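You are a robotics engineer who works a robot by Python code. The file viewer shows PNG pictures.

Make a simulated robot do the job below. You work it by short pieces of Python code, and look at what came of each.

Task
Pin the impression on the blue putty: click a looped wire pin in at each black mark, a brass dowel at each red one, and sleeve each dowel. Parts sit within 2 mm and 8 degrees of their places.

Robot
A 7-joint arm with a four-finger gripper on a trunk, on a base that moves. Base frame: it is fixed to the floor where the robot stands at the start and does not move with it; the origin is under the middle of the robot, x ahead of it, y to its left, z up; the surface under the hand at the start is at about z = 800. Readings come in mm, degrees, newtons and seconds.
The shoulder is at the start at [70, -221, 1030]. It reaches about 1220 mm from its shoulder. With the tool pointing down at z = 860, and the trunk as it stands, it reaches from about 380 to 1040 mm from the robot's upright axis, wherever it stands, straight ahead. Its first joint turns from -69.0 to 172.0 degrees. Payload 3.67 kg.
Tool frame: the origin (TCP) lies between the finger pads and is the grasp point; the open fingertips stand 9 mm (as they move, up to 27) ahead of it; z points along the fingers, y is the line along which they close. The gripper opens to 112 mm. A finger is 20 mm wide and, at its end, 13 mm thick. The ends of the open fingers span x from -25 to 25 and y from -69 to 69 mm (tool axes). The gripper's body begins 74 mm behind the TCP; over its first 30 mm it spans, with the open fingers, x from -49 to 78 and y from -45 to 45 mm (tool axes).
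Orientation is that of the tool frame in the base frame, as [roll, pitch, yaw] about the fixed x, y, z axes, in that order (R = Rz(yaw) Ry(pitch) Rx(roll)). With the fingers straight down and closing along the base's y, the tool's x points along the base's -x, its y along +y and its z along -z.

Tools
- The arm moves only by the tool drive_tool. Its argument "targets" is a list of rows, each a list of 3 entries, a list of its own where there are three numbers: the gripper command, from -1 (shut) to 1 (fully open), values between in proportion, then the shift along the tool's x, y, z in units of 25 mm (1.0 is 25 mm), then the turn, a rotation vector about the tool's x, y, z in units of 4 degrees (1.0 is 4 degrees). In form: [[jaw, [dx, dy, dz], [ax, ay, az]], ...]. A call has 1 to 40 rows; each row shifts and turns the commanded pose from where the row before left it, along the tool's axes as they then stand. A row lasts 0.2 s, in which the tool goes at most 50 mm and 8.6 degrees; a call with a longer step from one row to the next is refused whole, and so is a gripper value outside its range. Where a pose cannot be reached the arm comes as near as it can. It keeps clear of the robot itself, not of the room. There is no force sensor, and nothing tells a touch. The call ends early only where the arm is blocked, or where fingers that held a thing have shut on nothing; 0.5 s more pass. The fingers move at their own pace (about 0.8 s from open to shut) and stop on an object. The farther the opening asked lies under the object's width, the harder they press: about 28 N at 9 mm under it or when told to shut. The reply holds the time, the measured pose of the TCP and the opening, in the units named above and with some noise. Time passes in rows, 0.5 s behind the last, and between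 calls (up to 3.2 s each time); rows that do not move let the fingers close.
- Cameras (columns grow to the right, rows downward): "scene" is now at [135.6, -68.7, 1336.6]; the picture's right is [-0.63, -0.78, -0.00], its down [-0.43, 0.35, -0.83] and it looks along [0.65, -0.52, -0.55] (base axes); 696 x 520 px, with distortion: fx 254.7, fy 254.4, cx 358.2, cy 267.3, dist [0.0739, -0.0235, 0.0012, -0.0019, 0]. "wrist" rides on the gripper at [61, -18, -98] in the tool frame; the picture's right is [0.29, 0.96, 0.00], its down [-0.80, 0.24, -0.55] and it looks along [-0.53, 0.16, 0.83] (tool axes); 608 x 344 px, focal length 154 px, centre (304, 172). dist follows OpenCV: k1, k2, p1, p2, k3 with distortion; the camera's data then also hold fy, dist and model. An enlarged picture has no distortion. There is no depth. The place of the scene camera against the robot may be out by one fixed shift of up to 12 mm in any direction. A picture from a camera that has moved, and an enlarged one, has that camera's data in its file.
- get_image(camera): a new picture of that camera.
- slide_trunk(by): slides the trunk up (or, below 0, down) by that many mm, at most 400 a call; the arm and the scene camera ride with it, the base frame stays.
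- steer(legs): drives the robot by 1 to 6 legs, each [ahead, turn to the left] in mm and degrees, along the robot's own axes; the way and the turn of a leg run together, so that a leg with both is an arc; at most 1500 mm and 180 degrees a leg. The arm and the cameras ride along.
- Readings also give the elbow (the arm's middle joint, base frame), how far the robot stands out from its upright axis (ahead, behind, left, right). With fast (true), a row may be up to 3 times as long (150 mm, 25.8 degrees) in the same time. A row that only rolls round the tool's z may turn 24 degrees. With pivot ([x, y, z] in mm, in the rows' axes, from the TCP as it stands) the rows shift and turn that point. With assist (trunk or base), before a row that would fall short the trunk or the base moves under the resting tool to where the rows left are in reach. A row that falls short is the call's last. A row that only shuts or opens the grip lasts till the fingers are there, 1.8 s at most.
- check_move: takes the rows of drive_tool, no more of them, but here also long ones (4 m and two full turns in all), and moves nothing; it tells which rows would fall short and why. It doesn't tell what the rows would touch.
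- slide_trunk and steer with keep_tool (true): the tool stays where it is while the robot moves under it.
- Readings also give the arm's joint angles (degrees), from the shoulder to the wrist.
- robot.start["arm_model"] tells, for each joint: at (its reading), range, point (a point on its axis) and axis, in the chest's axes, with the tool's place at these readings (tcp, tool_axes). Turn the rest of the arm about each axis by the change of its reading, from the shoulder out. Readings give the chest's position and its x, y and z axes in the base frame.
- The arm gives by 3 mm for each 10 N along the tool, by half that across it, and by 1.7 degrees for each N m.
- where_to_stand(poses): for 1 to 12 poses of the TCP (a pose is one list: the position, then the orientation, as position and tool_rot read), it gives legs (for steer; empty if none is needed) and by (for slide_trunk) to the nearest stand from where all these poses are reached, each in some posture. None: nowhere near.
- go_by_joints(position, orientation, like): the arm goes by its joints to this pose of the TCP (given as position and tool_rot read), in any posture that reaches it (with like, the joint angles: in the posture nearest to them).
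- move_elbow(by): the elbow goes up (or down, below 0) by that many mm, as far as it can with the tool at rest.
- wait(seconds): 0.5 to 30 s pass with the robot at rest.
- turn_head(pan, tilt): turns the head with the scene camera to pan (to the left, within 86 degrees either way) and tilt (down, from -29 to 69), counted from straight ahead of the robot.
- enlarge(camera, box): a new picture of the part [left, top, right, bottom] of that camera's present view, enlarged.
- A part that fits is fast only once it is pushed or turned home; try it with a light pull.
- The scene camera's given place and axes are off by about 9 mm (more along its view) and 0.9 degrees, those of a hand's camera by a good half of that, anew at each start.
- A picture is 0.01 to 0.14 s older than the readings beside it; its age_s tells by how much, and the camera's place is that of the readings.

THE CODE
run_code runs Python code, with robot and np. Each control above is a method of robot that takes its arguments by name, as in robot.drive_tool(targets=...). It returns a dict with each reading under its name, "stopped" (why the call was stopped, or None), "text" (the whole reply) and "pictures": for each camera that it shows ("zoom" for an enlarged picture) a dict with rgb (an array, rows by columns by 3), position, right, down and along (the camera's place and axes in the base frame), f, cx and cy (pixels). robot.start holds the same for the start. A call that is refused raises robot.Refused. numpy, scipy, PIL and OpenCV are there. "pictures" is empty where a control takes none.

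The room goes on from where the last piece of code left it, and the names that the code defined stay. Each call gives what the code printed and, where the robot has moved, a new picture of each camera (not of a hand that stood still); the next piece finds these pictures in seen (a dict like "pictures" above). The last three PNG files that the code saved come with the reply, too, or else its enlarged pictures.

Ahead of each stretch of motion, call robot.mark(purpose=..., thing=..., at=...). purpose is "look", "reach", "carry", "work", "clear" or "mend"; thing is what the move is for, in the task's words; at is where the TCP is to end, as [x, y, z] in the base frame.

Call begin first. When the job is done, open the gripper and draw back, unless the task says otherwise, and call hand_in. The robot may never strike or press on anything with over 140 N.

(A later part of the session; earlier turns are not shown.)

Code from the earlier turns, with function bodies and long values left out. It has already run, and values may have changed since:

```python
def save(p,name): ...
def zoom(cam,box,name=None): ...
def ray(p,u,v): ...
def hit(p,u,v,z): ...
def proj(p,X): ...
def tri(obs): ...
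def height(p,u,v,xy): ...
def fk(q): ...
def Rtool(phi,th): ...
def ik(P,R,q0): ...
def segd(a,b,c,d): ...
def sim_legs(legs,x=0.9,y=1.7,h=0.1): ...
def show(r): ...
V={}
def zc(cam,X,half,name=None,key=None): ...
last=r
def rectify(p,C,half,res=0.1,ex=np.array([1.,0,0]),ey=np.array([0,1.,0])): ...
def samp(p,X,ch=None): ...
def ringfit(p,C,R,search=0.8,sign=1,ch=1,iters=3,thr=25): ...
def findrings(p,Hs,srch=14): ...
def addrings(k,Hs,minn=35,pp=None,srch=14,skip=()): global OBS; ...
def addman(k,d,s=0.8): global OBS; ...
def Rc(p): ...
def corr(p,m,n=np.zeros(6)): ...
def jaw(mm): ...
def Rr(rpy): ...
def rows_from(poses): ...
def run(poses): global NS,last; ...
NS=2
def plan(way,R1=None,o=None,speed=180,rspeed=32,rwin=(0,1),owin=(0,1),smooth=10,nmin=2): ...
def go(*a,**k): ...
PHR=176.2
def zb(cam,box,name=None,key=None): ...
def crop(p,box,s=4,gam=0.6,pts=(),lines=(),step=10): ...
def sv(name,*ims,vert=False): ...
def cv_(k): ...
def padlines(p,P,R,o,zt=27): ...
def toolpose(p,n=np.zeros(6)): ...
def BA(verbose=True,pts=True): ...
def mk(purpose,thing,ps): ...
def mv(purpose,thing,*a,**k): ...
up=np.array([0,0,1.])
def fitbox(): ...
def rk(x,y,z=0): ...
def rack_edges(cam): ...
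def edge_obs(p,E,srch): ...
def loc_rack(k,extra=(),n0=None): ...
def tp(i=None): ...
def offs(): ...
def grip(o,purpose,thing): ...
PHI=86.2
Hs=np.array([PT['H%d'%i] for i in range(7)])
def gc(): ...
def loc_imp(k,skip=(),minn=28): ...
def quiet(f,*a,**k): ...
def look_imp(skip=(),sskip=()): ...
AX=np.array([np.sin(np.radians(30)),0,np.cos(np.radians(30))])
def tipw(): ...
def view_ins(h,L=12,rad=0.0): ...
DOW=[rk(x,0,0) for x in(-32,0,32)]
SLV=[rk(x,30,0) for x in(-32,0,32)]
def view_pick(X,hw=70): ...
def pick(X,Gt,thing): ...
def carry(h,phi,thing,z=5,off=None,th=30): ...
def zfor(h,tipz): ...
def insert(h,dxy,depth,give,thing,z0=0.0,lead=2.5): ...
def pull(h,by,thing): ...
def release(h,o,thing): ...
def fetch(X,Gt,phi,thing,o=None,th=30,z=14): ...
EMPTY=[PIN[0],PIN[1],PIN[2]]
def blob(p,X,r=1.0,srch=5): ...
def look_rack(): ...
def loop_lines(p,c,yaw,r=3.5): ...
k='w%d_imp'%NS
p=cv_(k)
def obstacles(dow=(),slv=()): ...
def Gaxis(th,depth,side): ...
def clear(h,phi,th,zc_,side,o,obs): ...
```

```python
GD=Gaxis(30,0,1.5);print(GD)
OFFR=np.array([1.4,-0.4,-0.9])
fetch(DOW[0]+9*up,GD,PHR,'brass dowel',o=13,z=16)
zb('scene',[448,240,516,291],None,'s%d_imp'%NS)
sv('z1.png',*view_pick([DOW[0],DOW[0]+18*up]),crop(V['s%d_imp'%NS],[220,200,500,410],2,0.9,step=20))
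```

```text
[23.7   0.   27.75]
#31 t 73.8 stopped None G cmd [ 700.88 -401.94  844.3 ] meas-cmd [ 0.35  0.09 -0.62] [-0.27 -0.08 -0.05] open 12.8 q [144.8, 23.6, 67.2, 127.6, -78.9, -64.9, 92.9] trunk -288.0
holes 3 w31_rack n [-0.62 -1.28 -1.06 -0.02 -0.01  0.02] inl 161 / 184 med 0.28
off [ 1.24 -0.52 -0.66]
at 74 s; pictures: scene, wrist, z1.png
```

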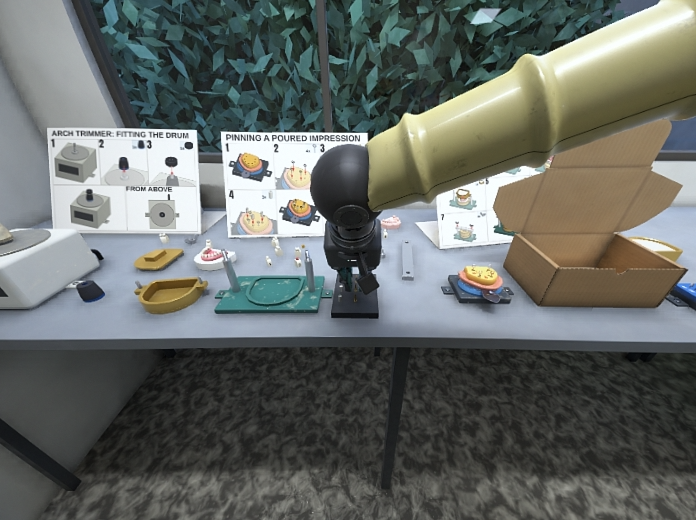

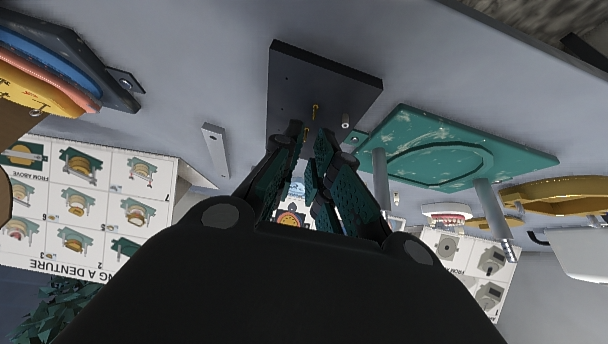

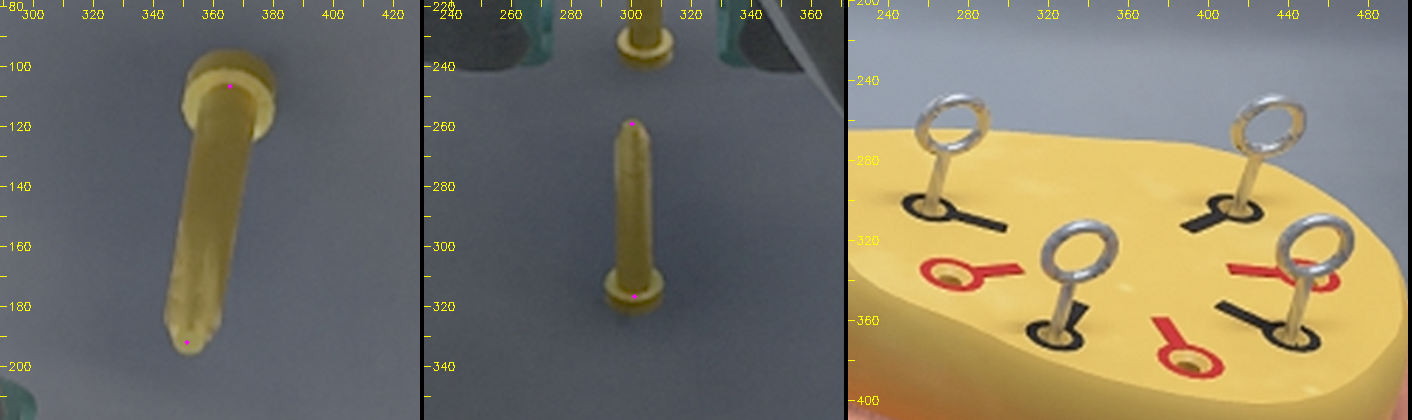

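```python
pick(DOW[0]+9*up,GD,'brass dowel')
P,R=tp();BASE=R.T@(DOW[0]-P);print('base in tool',BASE,GD+9*AX)
sv('z2.png',*view_pick([DOW[0],DOW[0]+18*up]))
```

```text
#32 t 75.3 stopped None G cmd [ 701.03 -401.8   828.06] meas-cmd [-0.6   0.25 -0.28] [-0.36 -0.18 -0.1 ] open 2.3 q [144.4, 22.8, 66.1, 128.6, -80.5, -63.6, 94.7] trunk -288.0
holes 4 w32_rack n [-0.28  0.   -2.08 -0.02 -0.01  0.05] inl 146 / 166 med 0.38
off [ 0.29  0.42 -1.6 ]
base in tool [26.89 -0.8  35.23] [28.2   0.   35.54]
at 75 s; pictures: scene, wrist, z2.png
```

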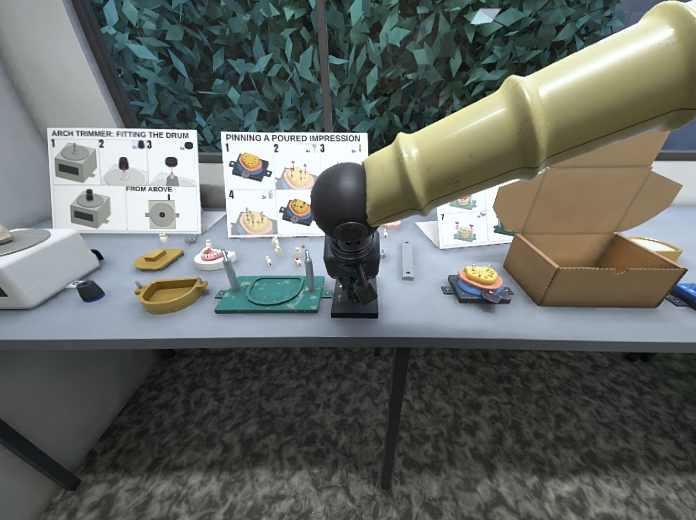

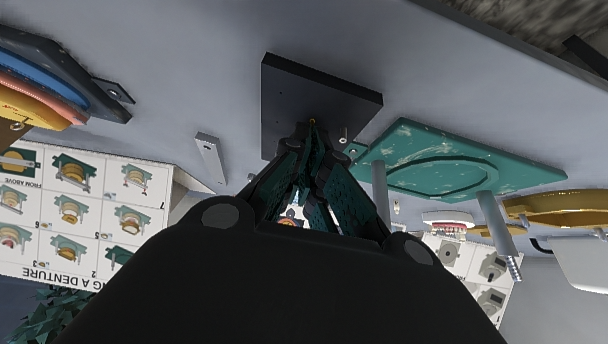

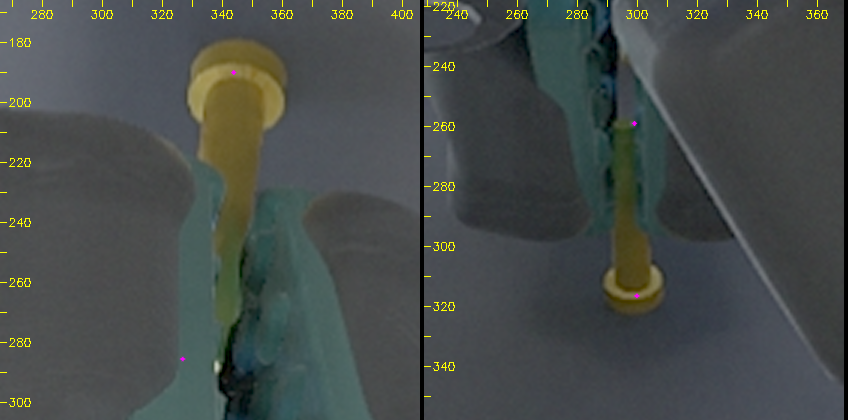

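```python
TIP=BASE+7.5*AX;TIP[1]=0;EMPTY.append(DOW[0])
carry(3,100,'brass dowel',z=6,off=np.array([2.0,1.3,-0.4]));look_imp();view_ins(3,7.5)
```

```text
#33 t 79.3 stopped None G cmd [ 717.78 -663.35  875.73] meas-cmd [0.86 0.84 0.45] [-0.02  0.09 -0.05] open 2.3 q [155.2, 30.6, 44.1, 118.9, -65.6, -88.3, 131.6] trunk -288.0
w33_imp [(2.66, 48), (3.01, 55), (2.66, 51), (3.01, 54), (2.67, 29), (3.08, 15), (2.67, 27)]
  n [ 1.29  1.38 -0.85 -0.    0.01  0.01] rings 5 rms 0.44
s33_imp [(2.67, 51), (3.02, 53), (2.66, 52), (3.01, 53), (2.66, 50), (3.03, 36), (2.68, 26)]
  n [ 0.04  0.08 -0.04  0.    0.    0.  ] rings 6 rms 0.14
off [2.59 2.01 0.12]
tip - hole [0.59 0.71 6.52]
at 79 s; pictures: scene, wrist, z1.png
```

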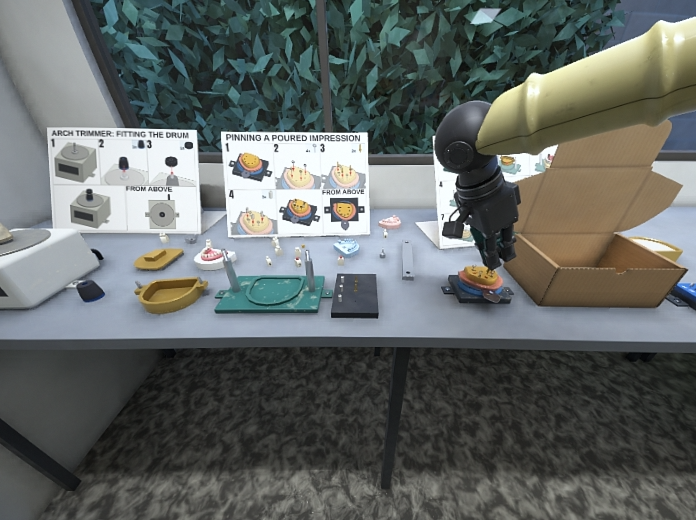

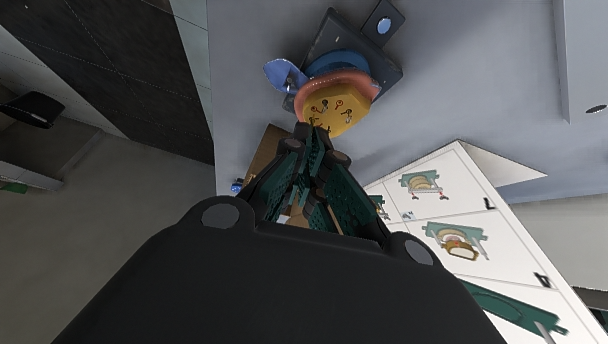

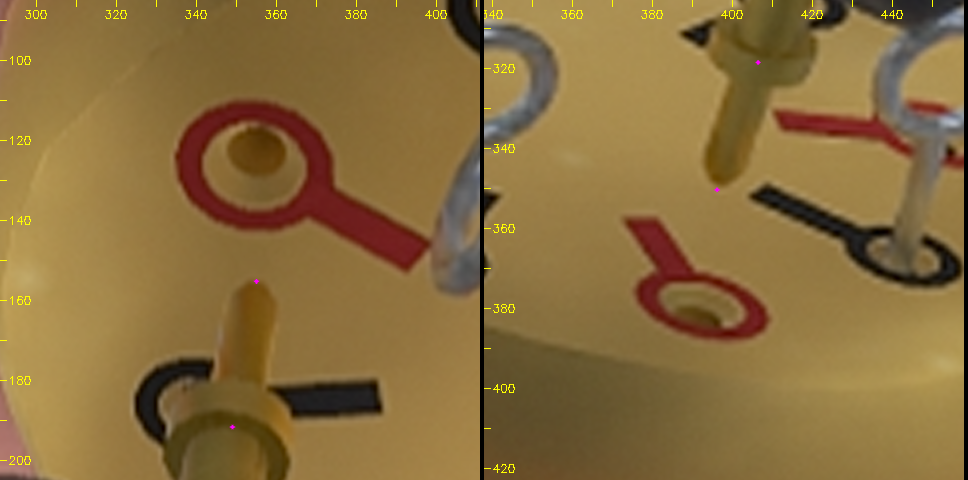

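```python
def settip(h,a,b):
    global TIP
    X,e=tri([(cv_('w%d_tip'%NS),*a),(cv_('s%d_imp'%NS),*b)]);P,R=tp();T=R.T@(X-P);print('TIP',TIP,'->',T,e,'tip-hole',X-Hs[h]);TIP=T;return X-Hs[h]
d=settip(3,(354.3,157.5),(397,348.2))
z=insert(3,-d[:2],7,4.5,'brass dowel',lead=3.5)
view_ins(3,7)
```

```text
TIP [30.64  0.   41.72] -> [30.39 -0.06 41.24] [0.01, 0.01] tip-hole [0.53 0.73 7.06]
#34 t 81.3 stopped None G cmd [ 717.25 -664.08  857.29] meas-cmd [0.79 1.77 3.99] [-0.08 -0.1   0.05] open 2.3 q [154.4, 30.8, 43.6, 120.0, -66.7, -87.2, 132.8] trunk -288.0
off [2.43 1.04 3.85] tip-hole [-0.1  -0.97 -7.65]
tip - hole [-0.1  -0.97 -7.65]
at 81 s; pictures: scene, wrist, z1.png
```

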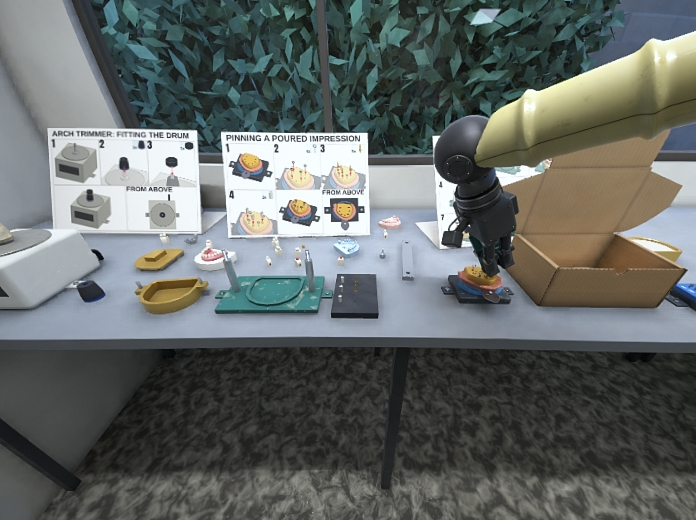

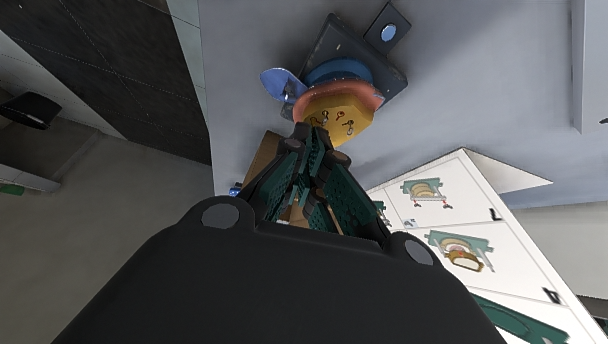

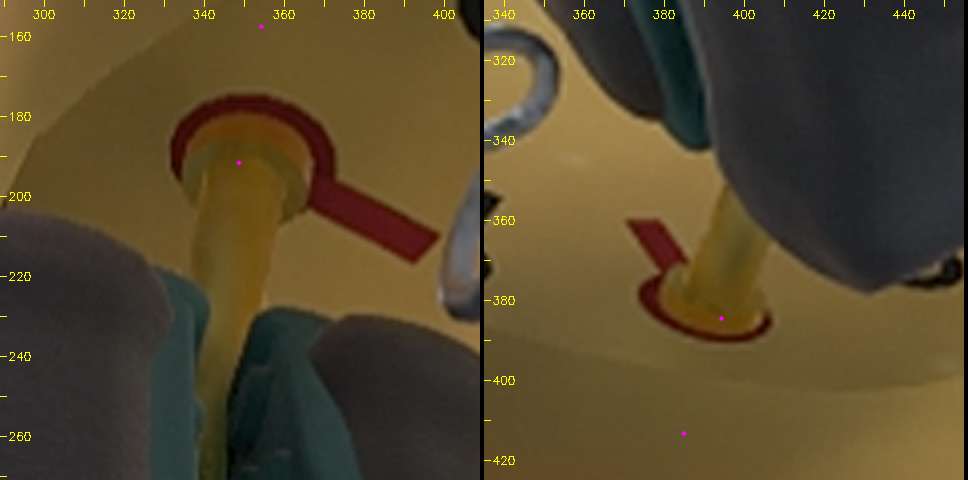

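```python
def pull(h,by,thing,dxy=(0,0)):
    mv('work',thing,[gc()+[dxy[0],dxy[1],by]],speed=16)
    quiet(look_imp);print('off',offs(),'tip-hole',tipw()-Hs[h]);return (tipw()-Hs[h])[2]
z=pull(3,6.0,'brass dowel',(0,0.5))
view_ins(3,7)
```

```text
#35 t 82.1 stopped None G cmd [ 717.25 -663.58  863.29] meas-cmd [ 1.09  1.17 -1.81] [-0.03  0.17  0.1 ] open 2.3 q [154.5, 30.7, 43.5, 119.8, -66.4, -87.2, 132.5] trunk -288.0
off [ 2.51  0.53 -1.95] tip-hole [-0.11 -0.95 -7.45]
tip - hole [-0.11 -0.95 -7.45]
at 82 s; pictures: scene, wrist, z1.png
```

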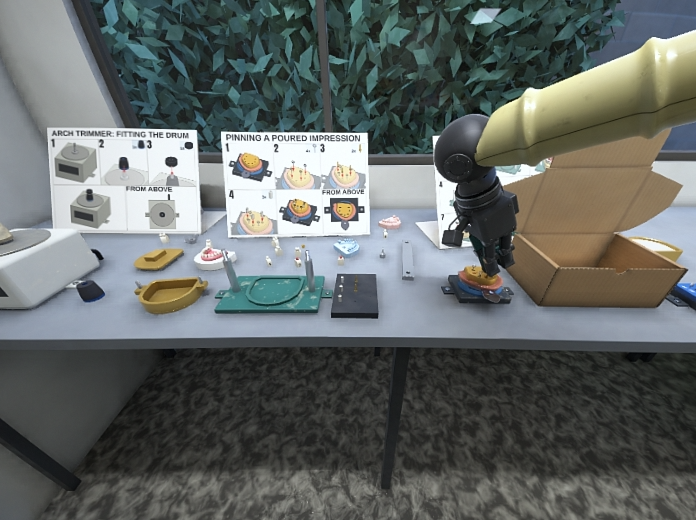

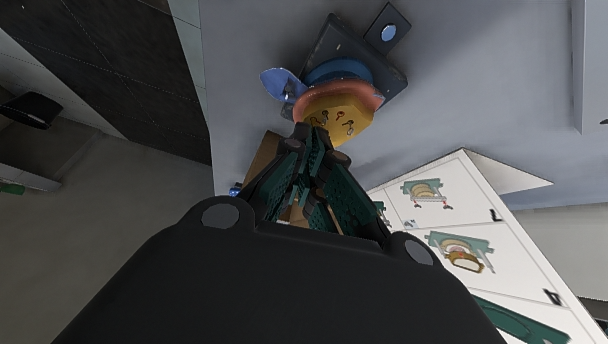

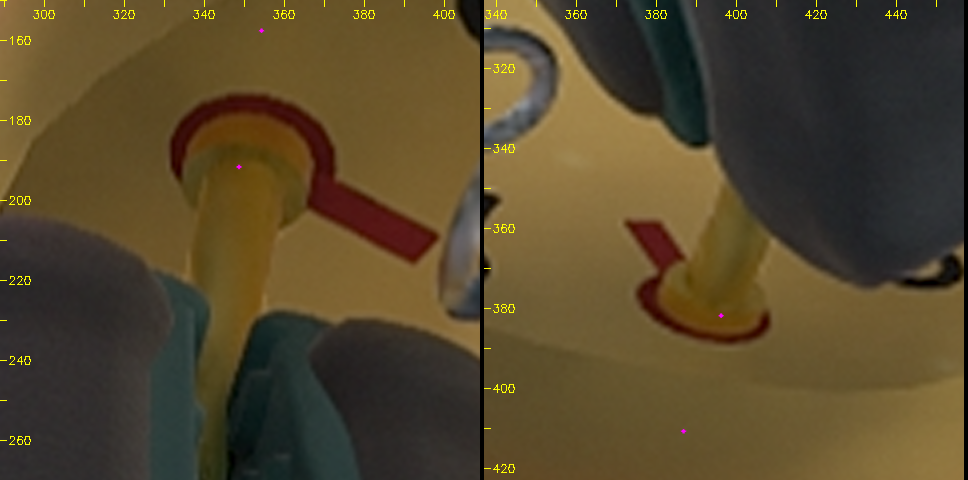

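```python
release(3,11,'brass dowel');i_rel=NS
OFFR=np.array([1.2,0.2,-1.0])
fetch(DOW[1]+9*up,GD,PHR,'brass dowel',z=16)
zb('scene',[448,240,516,291],None,'s%d_imp'%NS);quiet(loc_imp,'s%d_imp'%NS)
k='s%d_imp'%NS;kw='w%d_tip'%i_rel
sv('z1.png',*view_pick([DOW[1],DOW[1]+18*up]))
sv('z2.png',crop(V[k],[230,230,490,400],3,0.9,pts=[proj(cv_(k),Hs[3]+18*up)]),crop(V[kw],[280,150,420,320],3,0.6,pts=[proj(cv_(kw),Hs[3]+18*up)]))
```

```text
#36 t 82.7 stopped None G cmd [ 717.25 -663.58  863.29] meas-cmd [ 0.19 -1.73 -0.61] [-0.13  0.15 -0.1 ] open 10.8 q [154.5, 30.7, 43.5, 119.8, -66.4, -87.3, 132.5] trunk -288.0
after release off [ 2.79  0.33 -0.77]
#37 t 86.5 stopped None G cmd [ 732.9  -404.63  844.4 ] meas-cmd [-0.07  1.38 -1.72] [-0.33  0.22  0.  ] open 10.8 q [143.0, 23.3, 66.4, 124.2, -79.5, -64.8, 89.8] trunk -288.0
holes 4 w37_rack n [-1.87  0.   -0.9  -0.01 -0.    0.06] inl 91 / 161 med 1.24
off [-0.23  0.75 -0.55]
at 86 s; pictures: scene, wrist, z1.png, z2.png
```

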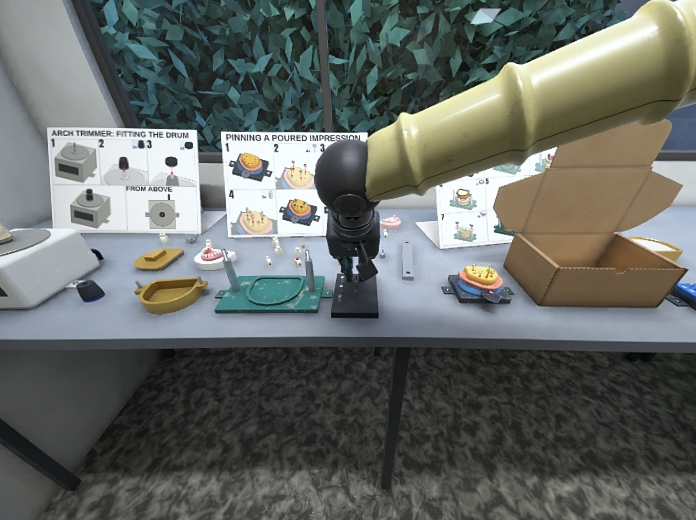

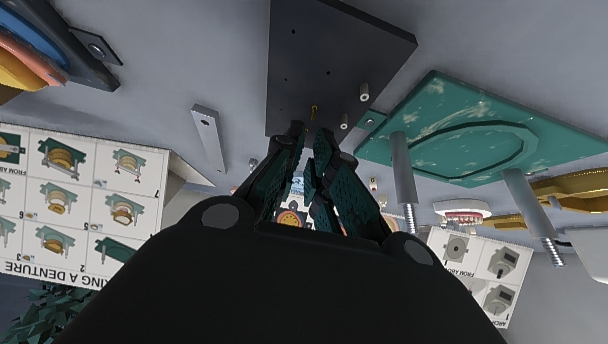

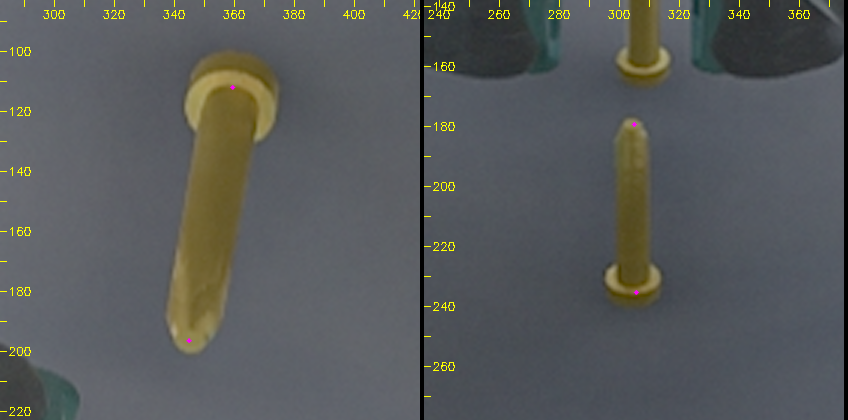

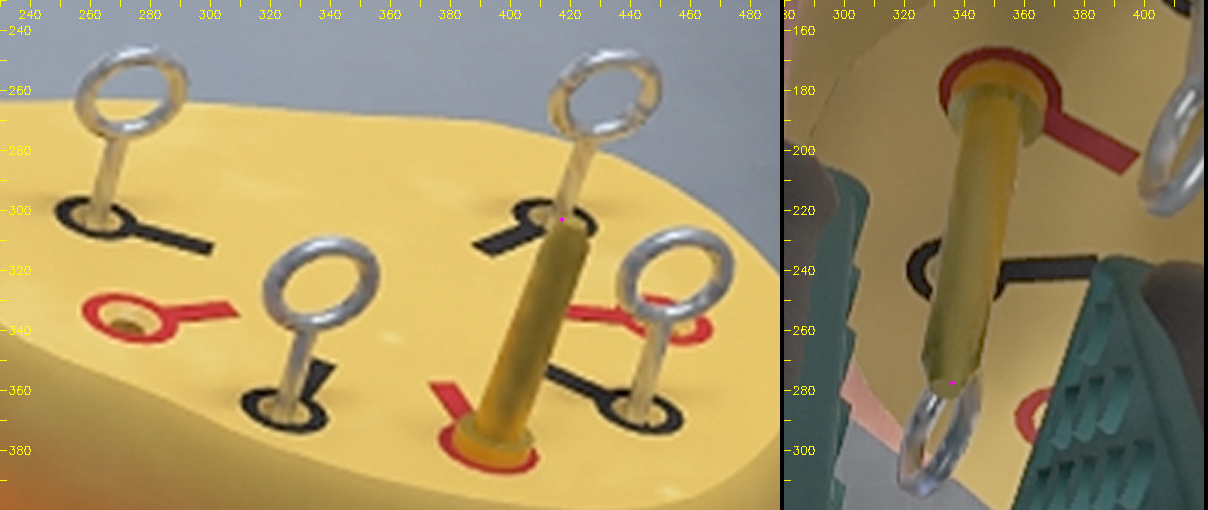

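```python
DT={3:tri([(cv_('s37_imp'),421.5,304),(cv_('w36_tip'),335,279)])};print(DT[3][0]-Hs[3],DT[3][1])
pick(DOW[1]+[0,0.1,9],GD,'brass dowel')
P,R=tp();BASE=R.T@(DOW[1]-P);print('base in tool',BASE,GD+9*AX)
sv('z2.png',*view_pick([DOW[1],DOW[1]+18*up]))
if np.linalg.norm(BASE-(GD+9*AX))<1.8 and 1.8<last['opening']<3.6:
    TIP=BASE+7*AX;TIP[1]=0;EMPTY.append(DOW[1])
    carry(1,PHR,'brass dowel',z=6,off=np.array([1.5,0.6,-0.8]));look_imp();view_ins(1,7)
```

```text
[ 0.25 -1.04 17.49] [0.09, 0.09]
#38 t 88.0 stopped None G cmd [ 734.34 -405.06  827.94] meas-cmd [1.09 0.5  0.54] [-0.34  0.12  0.2 ] open 2.9 q [142.4, 22.7, 65.1, 124.9, -81.0, -63.6, 91.1] trunk -288.0
holes 5 w38_rack n [-0.44  1.17 -0.58 -0.02 -0.01  0.08] inl 137 / 177 med 0.66
off [ 0.52  0.59 -0.42]
base in tool [28.9   0.09 35.29] [28.2   0.   35.54]
#39 t 91.2 stopped None G cmd [ 735.2  -646.71  876.69] meas-cmd [ 0.53  0.45 -0.61] [-0.26  0.02  0.15] open 2.9 q [146.1, 51.8, 60.1, 127.1, -81.4, -71.5, 65.2] trunk -288.0
w39_imp [(2.64, 44), (3.01, 45), (2.67, 49), (3.03, 49), (2.67, 49), (3.02, 50), (2.65, 50)]
  n [ 0.19  0.4  -0.76  0.01 -0.02  0.  ] rings 7 rms 0.62
s39_imp [(2.64, 42), (3.02, 55), (2.67, 52), (3.04, 43), (2.66, 49), (3.05, 35), (2.69, 38)]
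  n [ 0.01  0.   -0.05  0.    0.   -0.  ] rings 7 rms 0.31
off [ 1.36  1.04 -0.54]
tip - hole [-0.17  0.36  6.26]
at 91 s; pictures: scene, wrist, z2.png, z1.png
```

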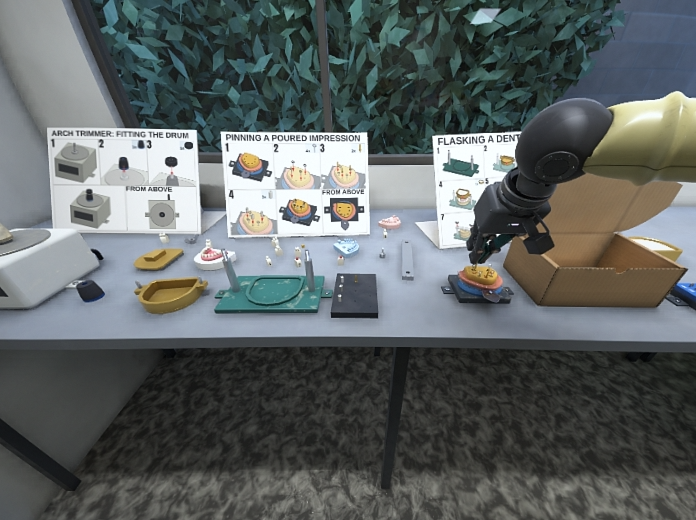

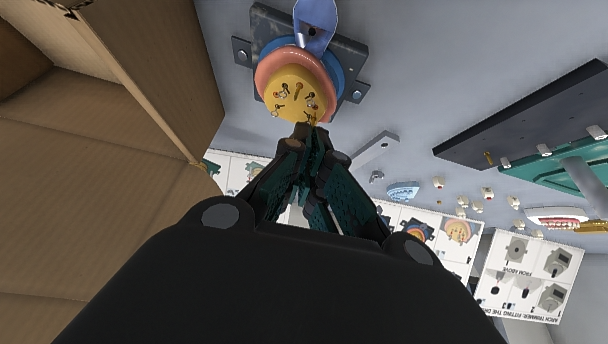

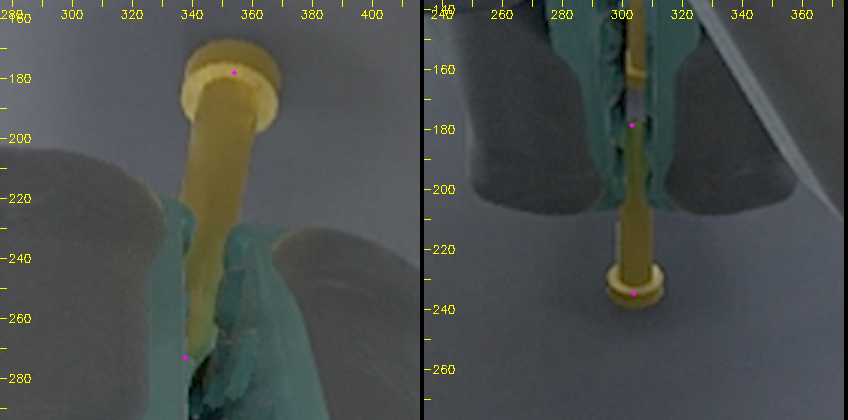

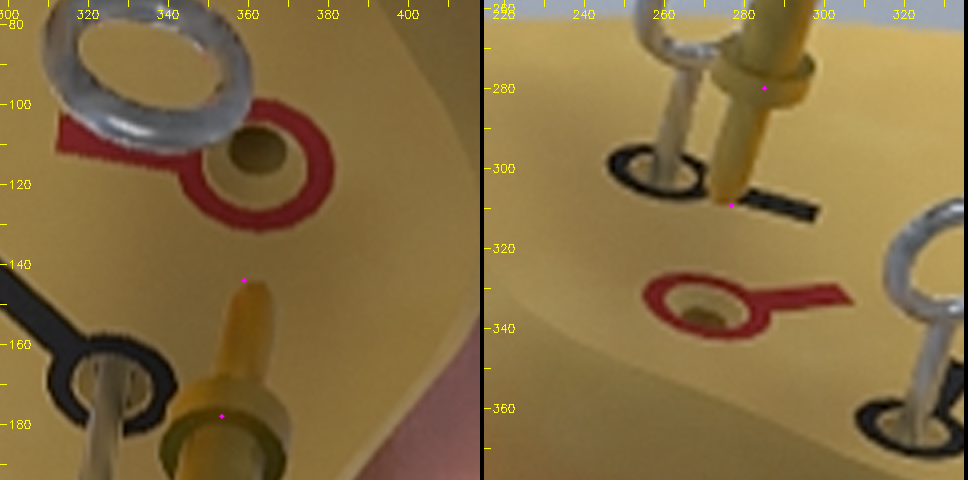

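```python
print(last['elbow'])
d=settip(1,(361.3,146.3),(275.2,308))
z=insert(1,-d[:2],7,4.2,'brass dowel',lead=3.5)
if z<-6.6: pull(1,offs()[2]+2.2,'brass dowel')
view_ins(1,7)
```

```text
[337.3, -1020.1, 1116.7]
TIP [32.4   0.   41.35] -> [32.26  0.4  41.04] [0.02, 0.02] tip-hole [-0.18  0.76  6.6 ]
#40 t 93.2 stopped None G cmd [ 735.38 -647.47  858.35] meas-cmd [ 0.25 -0.58  4.03] [-0.02 -0.3   0.2 ] open 2.9 q [145.7, 52.2, 59.1, 128.2, -83.1, -70.4, 66.2] trunk -288.0
off [1.22 0.88 3.78] tip-hole [-0.03 -0.13 -7.42]
#41 t 93.8 stopped None G cmd [ 735.38 -647.47  864.34] meas-cmd [ 0.45 -0.68 -1.85] [-0.08  0.11  0.05] open 2.9 q [145.8, 52.2, 59.1, 128.1, -82.7, -70.5, 66.0] trunk -288.0
off [ 1.31  0.84 -2.17] tip-hole [-0.05 -0.16 -7.39]
tip - hole [-0.05 -0.16 -7.39]
at 94 s; pictures: scene, wrist, z1.png
```

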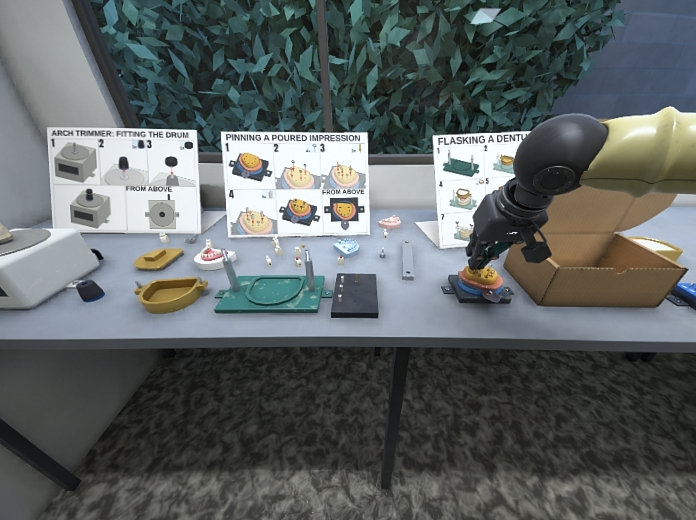

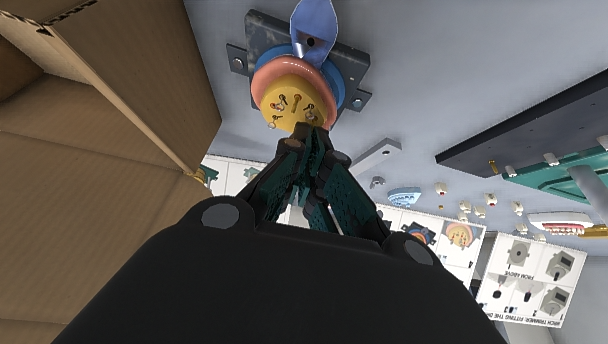

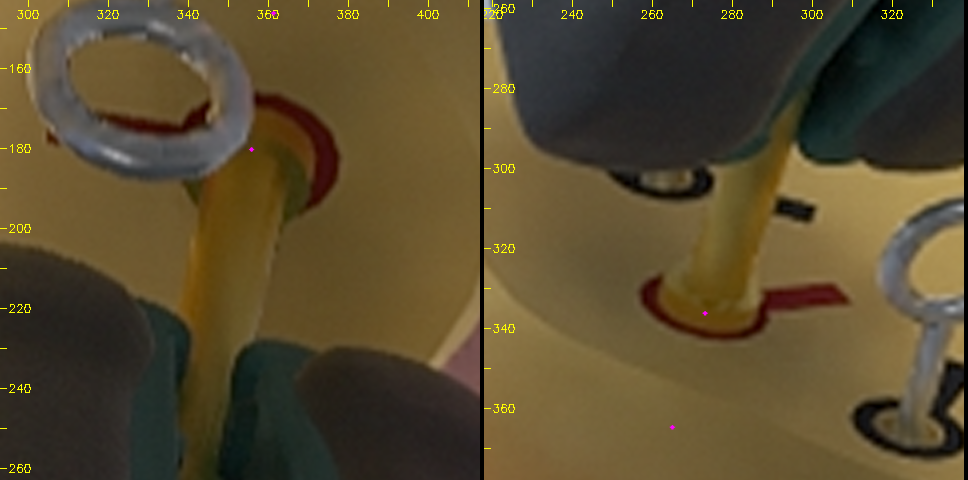

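```python
release(1,11,'brass dowel');i_rel=NS
OFFR=np.array([0.6,1.0,-0.6])
fetch(DOW[2]+9*up,GD,PHR,'brass dowel',z=16)
k='s%d_imp'%NS;kw='w%d_tip'%i_rel
zb('scene',[448,240,516,291],None,k);quiet(loc_imp,k);print(k,kw)
sv('z1.png',crop(V[k],[230,230,490,400],3,0.9,pts=[proj(cv_(k),Hs[1]+18*up)]),crop(V[kw],[280,150,420,320],3,0.6,pts=[proj(cv_(kw),Hs[1]+18*up)]))
a=view_pick([DOW[2],DOW[2]+18*up])
if np.linalg.norm(offs()-OFFR)<2:
    pick(DOW[2]+[0,0,9],GD,'brass dowel')
    P,R=tp();BASE=R.T@(DOW[2]-P);print('base in tool',BASE,GD+9*AX)
sv('z2.png',a[0],*view_pick([DOW[2],DOW[2]+18*up]))
```

```text
#42 t 94.4 stopped None G cmd [ 735.38 -647.47  864.34] meas-cmd [ 0.65 -0.68  0.85] [0.01 0.1  0.1 ] open 11.1 q [145.9, 52.2, 59.1, 127.9, -82.5, -70.5, 65.8] trunk -288.0
after release off [ 1.36  0.23 -0.04]
#43 t 97.5 stopped None G cmd [ 765.31 -407.52  844.  ] meas-cmd [-0.29  0.27 -0.92] [-0.08  0.11  0.05] open 11.1 q [141.1, 23.0, 65.5, 120.8, -80.5, -64.5, 87.2] trunk -288.0
holes 3 w43_rack n [-0.29  1.22 -0.52 -0.01 -0.01  0.03] inl 100 / 120 med 0.41
off [ 0.4   0.43 -1.01]
s43_imp w42_tip
#44 t 99.1 stopped None G cmd [ 765.52 -406.96  828.41] meas-cmd [-1.59 -0.9  -0.03] [-0.08  0.11  0.05] open 2.9 q [140.6, 22.5, 64.5, 121.6, -81.8, -63.4, 88.6] trunk -288.0
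holes 4 w44_rack n [-0.2   0.37 -0.82 -0.01 -0.02  0.05] inl 93 / 127 med 0.92
off [ 0.17 -0.03 -0.27]
base in tool [28.4   0.48 36.29] [28.2   0.   35.54]
at 99 s; pictures: scene, wrist, z1.png, z2.png
```

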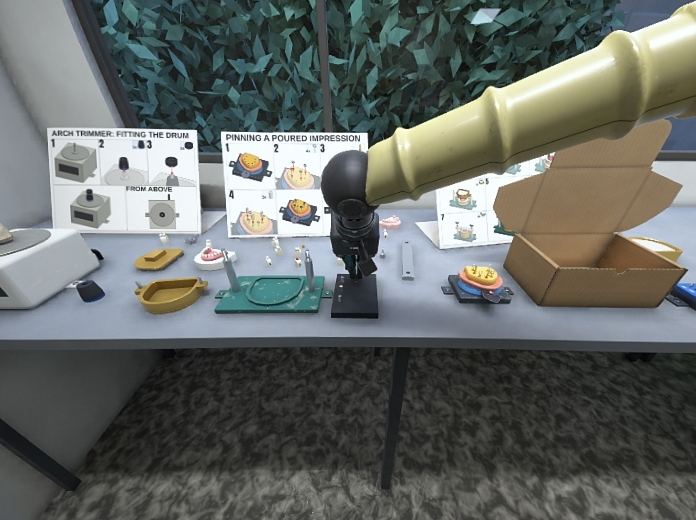

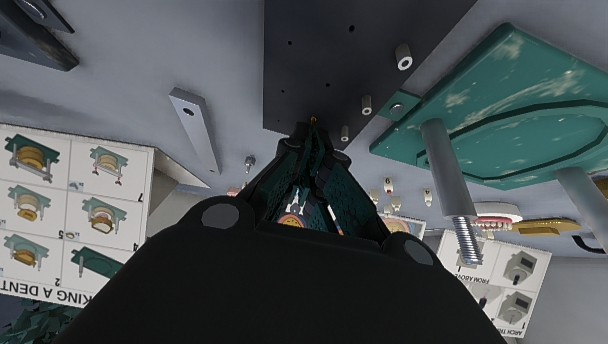

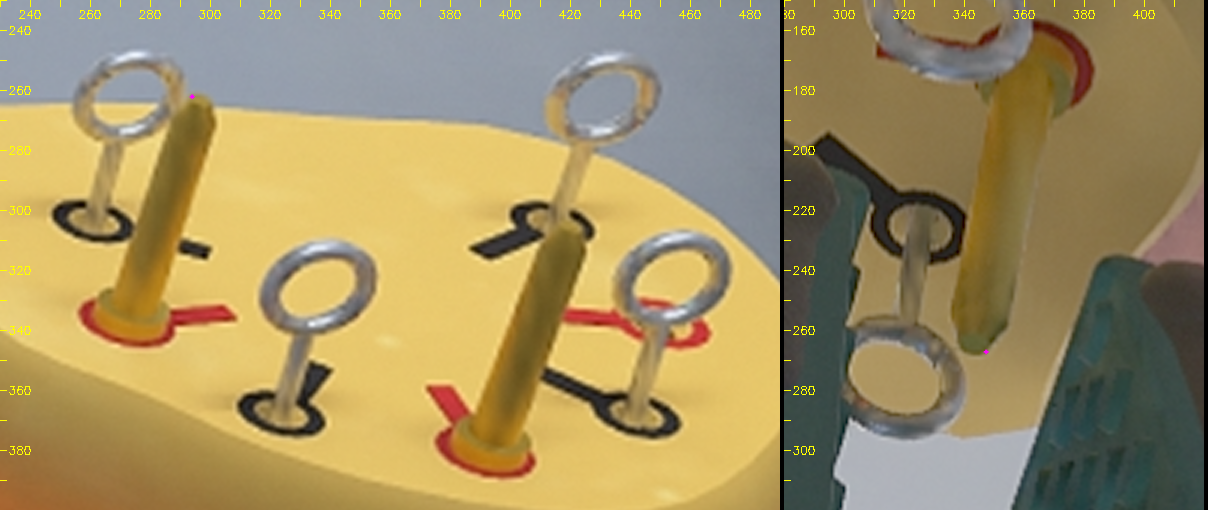

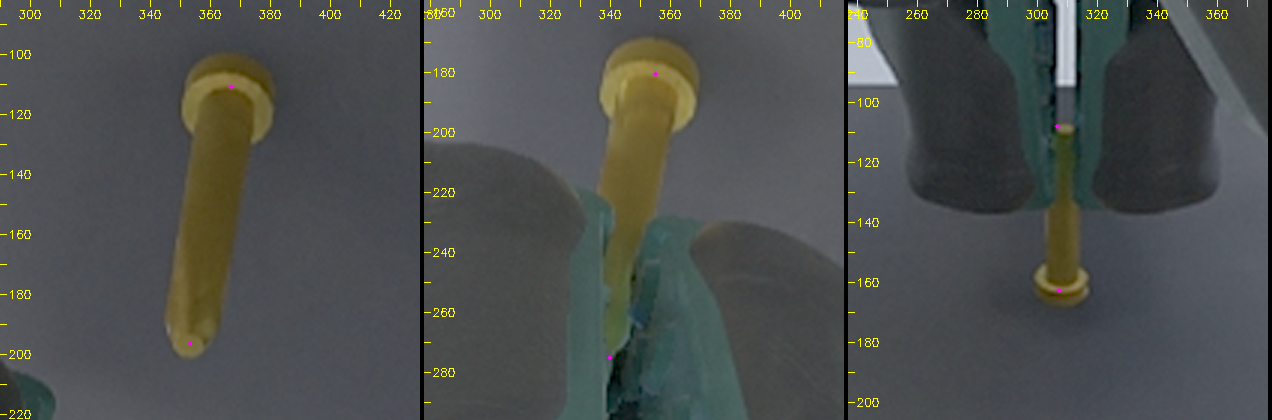

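```python
DT[1]=tri([(cv_('s43_imp'),296.2,263),(cv_('w42_tip'),344,265)]);print(DT[1][0]-Hs[1],DT[1][1])
TIP=BASE+6.7*AX;TIP[1]=0.3;EMPTY.append(DOW[2])
carry(5,PHR,'brass dowel',z=7.5,off=np.array([1.3,0.8,-0.5]));look_imp();view_ins(5,7);print(last['elbow'])
```

```text
[-0.04 -0.49 17.79] [0.01, 0.01]
#45 t 102.7 stopped None G cmd [ 732.38 -682.81  878.18] meas-cmd [ 0.55 -1.35  0.2 ] [-0.08  0.11  0.05] open 2.9 q [147.0, 56.2, 59.0, 126.9, -81.6, -72.7, 61.0] trunk -288.0
w45_imp [(2.65, 45), (3.03, 32), (2.66, 48), (3.03, 49), (2.66, 51), (3.0, 55), (2.75, 22)]
  n [-0.34  1.56 -1.64  0.02 -0.01 -0.02] rings 6 rms 0.6
s45_imp [(2.64, 50), (3.05, 39), (2.67, 52), (3.04, 41), (2.66, 46), (3.04, 34), (2.68, 37)]
  n [ 0.07  0.09  0.02  0.   -0.    0.  ] rings 7 rms 0.25
off [ 1.15 -0.11 -0.27]
tip - hole [-0.14 -0.94  7.73]
[314.1, -1041.3, 1093.3]
at 103 s; pictures: scene, wrist, z1.png
```

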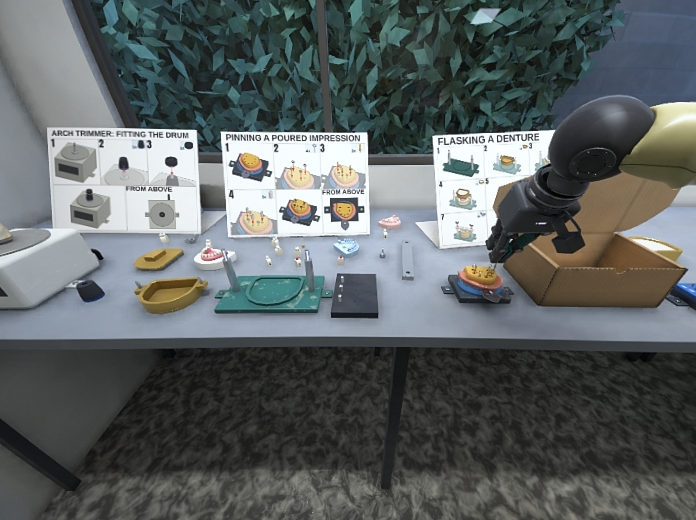

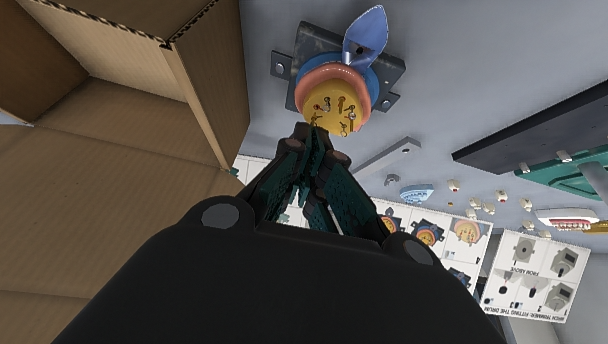

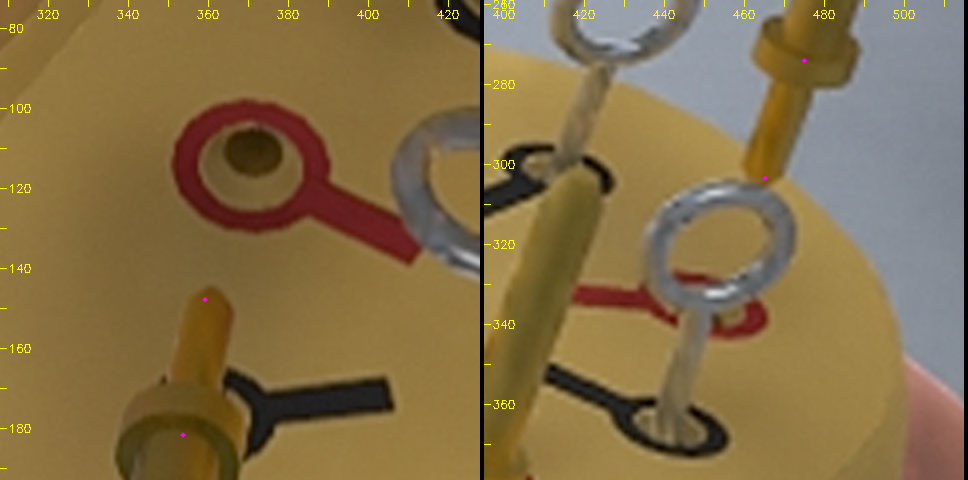

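```python
d=settip(5,(360.6,146.8),(463.8,304.6))
z=insert(5,-d[:2],7,4.2,'brass dowel',lead=4)
if z<-6.6: pull(5,offs()[2]+2.0,'brass dowel')
view_ins(5,7)
```

```text
TIP [31.75  0.3  42.09] -> [31.89  0.49 42.33] [0.0, 0.0] tip-hole [-0.13 -0.75  7.45]
#46 t 104.8 stopped None G cmd [ 732.51 -682.06  859.26] meas-cmd [ 0.01 -0.2   4.22] [-0.18 -0.09 -0.1 ] open 2.9 q [146.5, 56.1, 58.0, 127.9, -83.2, -71.5, 62.1] trunk -288.0
off [1.64 0.83 3.8 ] tip-hole [ 0.5   0.97 -7.4 ]
#47 t 105.6 stopped None G cmd [ 732.51 -682.06  865.06] meas-cmd [ 0.91 -0.7  -1.18] [0.01 0.2  0.1 ] open 2.9 q [146.6, 56.1, 57.9, 127.7, -82.7, -71.6, 61.8] trunk -288.0
off [ 1.68  0.08 -1.59] tip-hole [ 0.4   0.26 -6.99]
tip - hole [ 0.4   0.26 -6.99]
at 106 s; pictures: scene, wrist, z1.png
```

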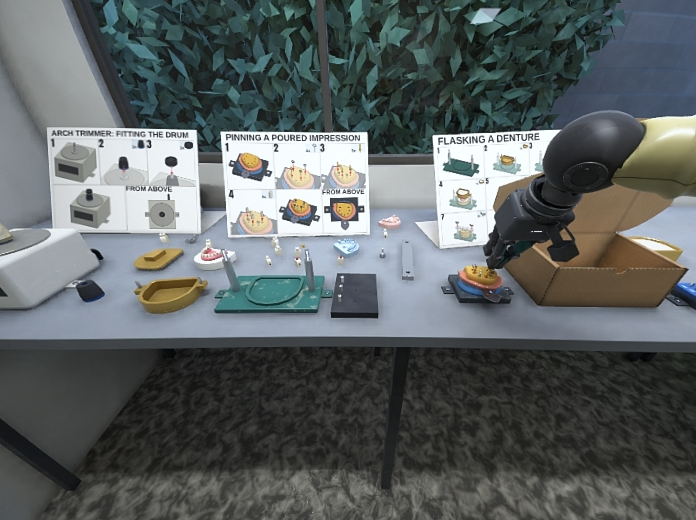

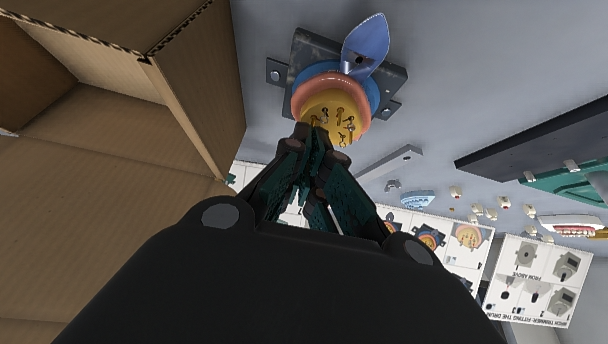

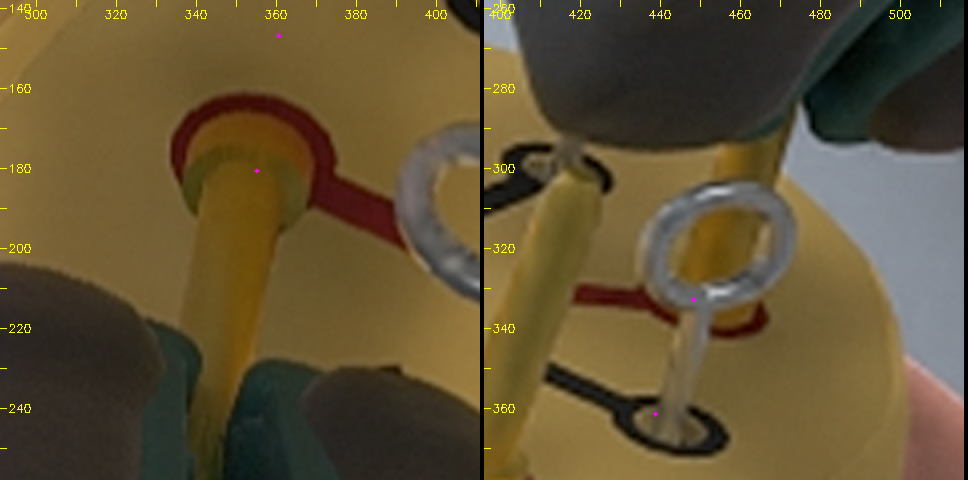

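```python
release(5,11,'brass dowel');i_rel=NS
TH=35;AX=np.array([np.sin(np.radians(TH)),0,np.cos(np.radians(TH))]);GS=Gaxis(TH,0,1.5)
OFFR=np.array([0.9,0.0,-0.8])
fetch(SLV[0]+6.2*up,GS,PHR,'sleeve',o=16,th=TH,z=15)
k='s%d_imp'%NS;kw='w%d_tip'%i_rel
zb('scene',[448,240,516,291],None,k);quiet(loc_imp,k);print(k,kw)
sv('z1.png',crop(V[k],[230,230,500,400],3,0.9,pts=[proj(cv_(k),Hs[5]+18*up)]),crop(V[kw],[280,150,420,320],3,0.6,pts=[proj(cv_(kw),Hs[5]+18*up)]))
sv('z2.png',*view_pick([SLV[0],SLV[0]+13*up]))
```

```text
#48 t 106.1 stopped None G cmd [ 732.51 -682.06  865.06] meas-cmd [ 0.41  0.5  -0.58] [ 0.01  0.2  -0.  ] open 10.8 q [146.7, 56.0, 58.0, 127.5, -82.5, -71.7, 61.8] trunk -288.0
after release off [1.98 0.51 0.77]
#49 t 110.0 stopped None G cmd [ 702.86 -372.48  840.51] meas-cmd [ 0.04 -0.45 -0.49] [-0.17 -0.09  0.39] open 16.0 q [145.0, 20.0, 68.2, 128.5, -84.4, -64.3, 99.5] trunk -288.0
holes 6 w49_rack n [-1.19  0.05  0.44 -0.03 -0.01  0.06] inl 148 / 202 med 0.66
off [ 0.09 -0.93 -0.38]
s49_imp w48_tip
at 110 s; pictures: scene, wrist, z1.png, z2.png
```

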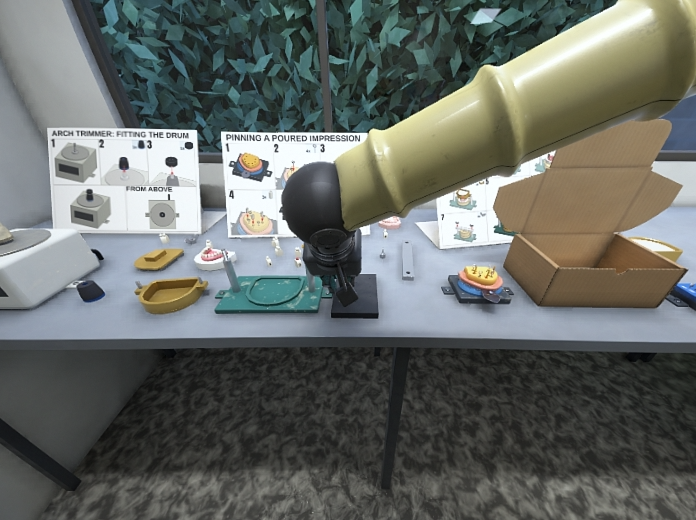

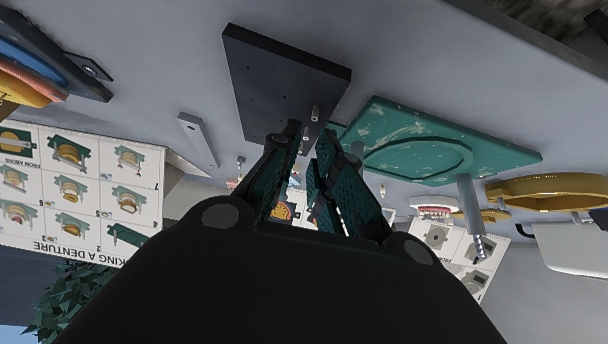

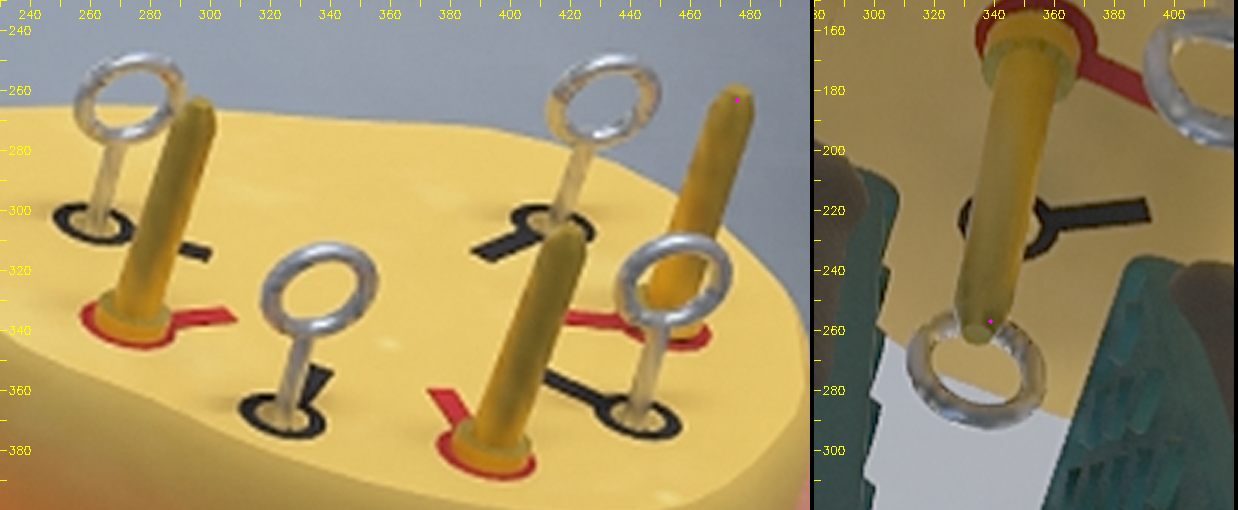

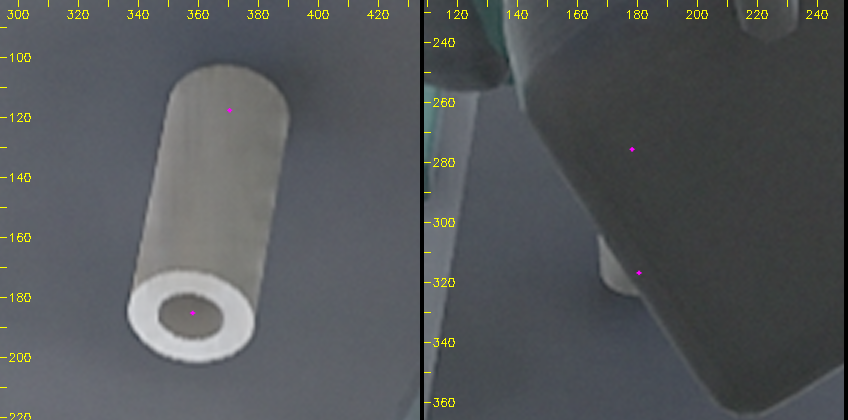

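```python
DT[5]=tri([(cv_('s49_imp'),476.3,260.3),(cv_('w48_tip'),334.7,261.3)]);print(DT[5][0]-Hs[5],DT[5][1])
pick(SLV[0]+[0.15,-0.1,6.2],GS,'sleeve')
P,R=tp();BASE=R.T@(SLV[0]-P);print('base in tool',BASE,GS+6.2*AX)
sv('z2.png',view_pick([SLV[0],SLV[0]+13*up])[0])
```

```text
[ 0.67 -0.39 18.28] [0.03, 0.03]
#50 t 111.5 stopped None G cmd [ 703.82 -371.65  825.08] meas-cmd [-0.62 -1.28  0.13] [-0.17 -0.09  0.39] open 6.3 q [144.5, 19.2, 67.2, 129.1, -85.9, -63.4, 101.2] trunk -288.0
holes 5 w50_rack n [-1.66  1.   -0.78 -0.03 -0.02  0.04] inl 117 / 155 med 0.7
off [-0.13 -1.5   0.14]
base in tool [27.61  0.69 33.37] [27.33  0.   32.94]
at 112 s; pictures: scene, wrist, z2.png
```

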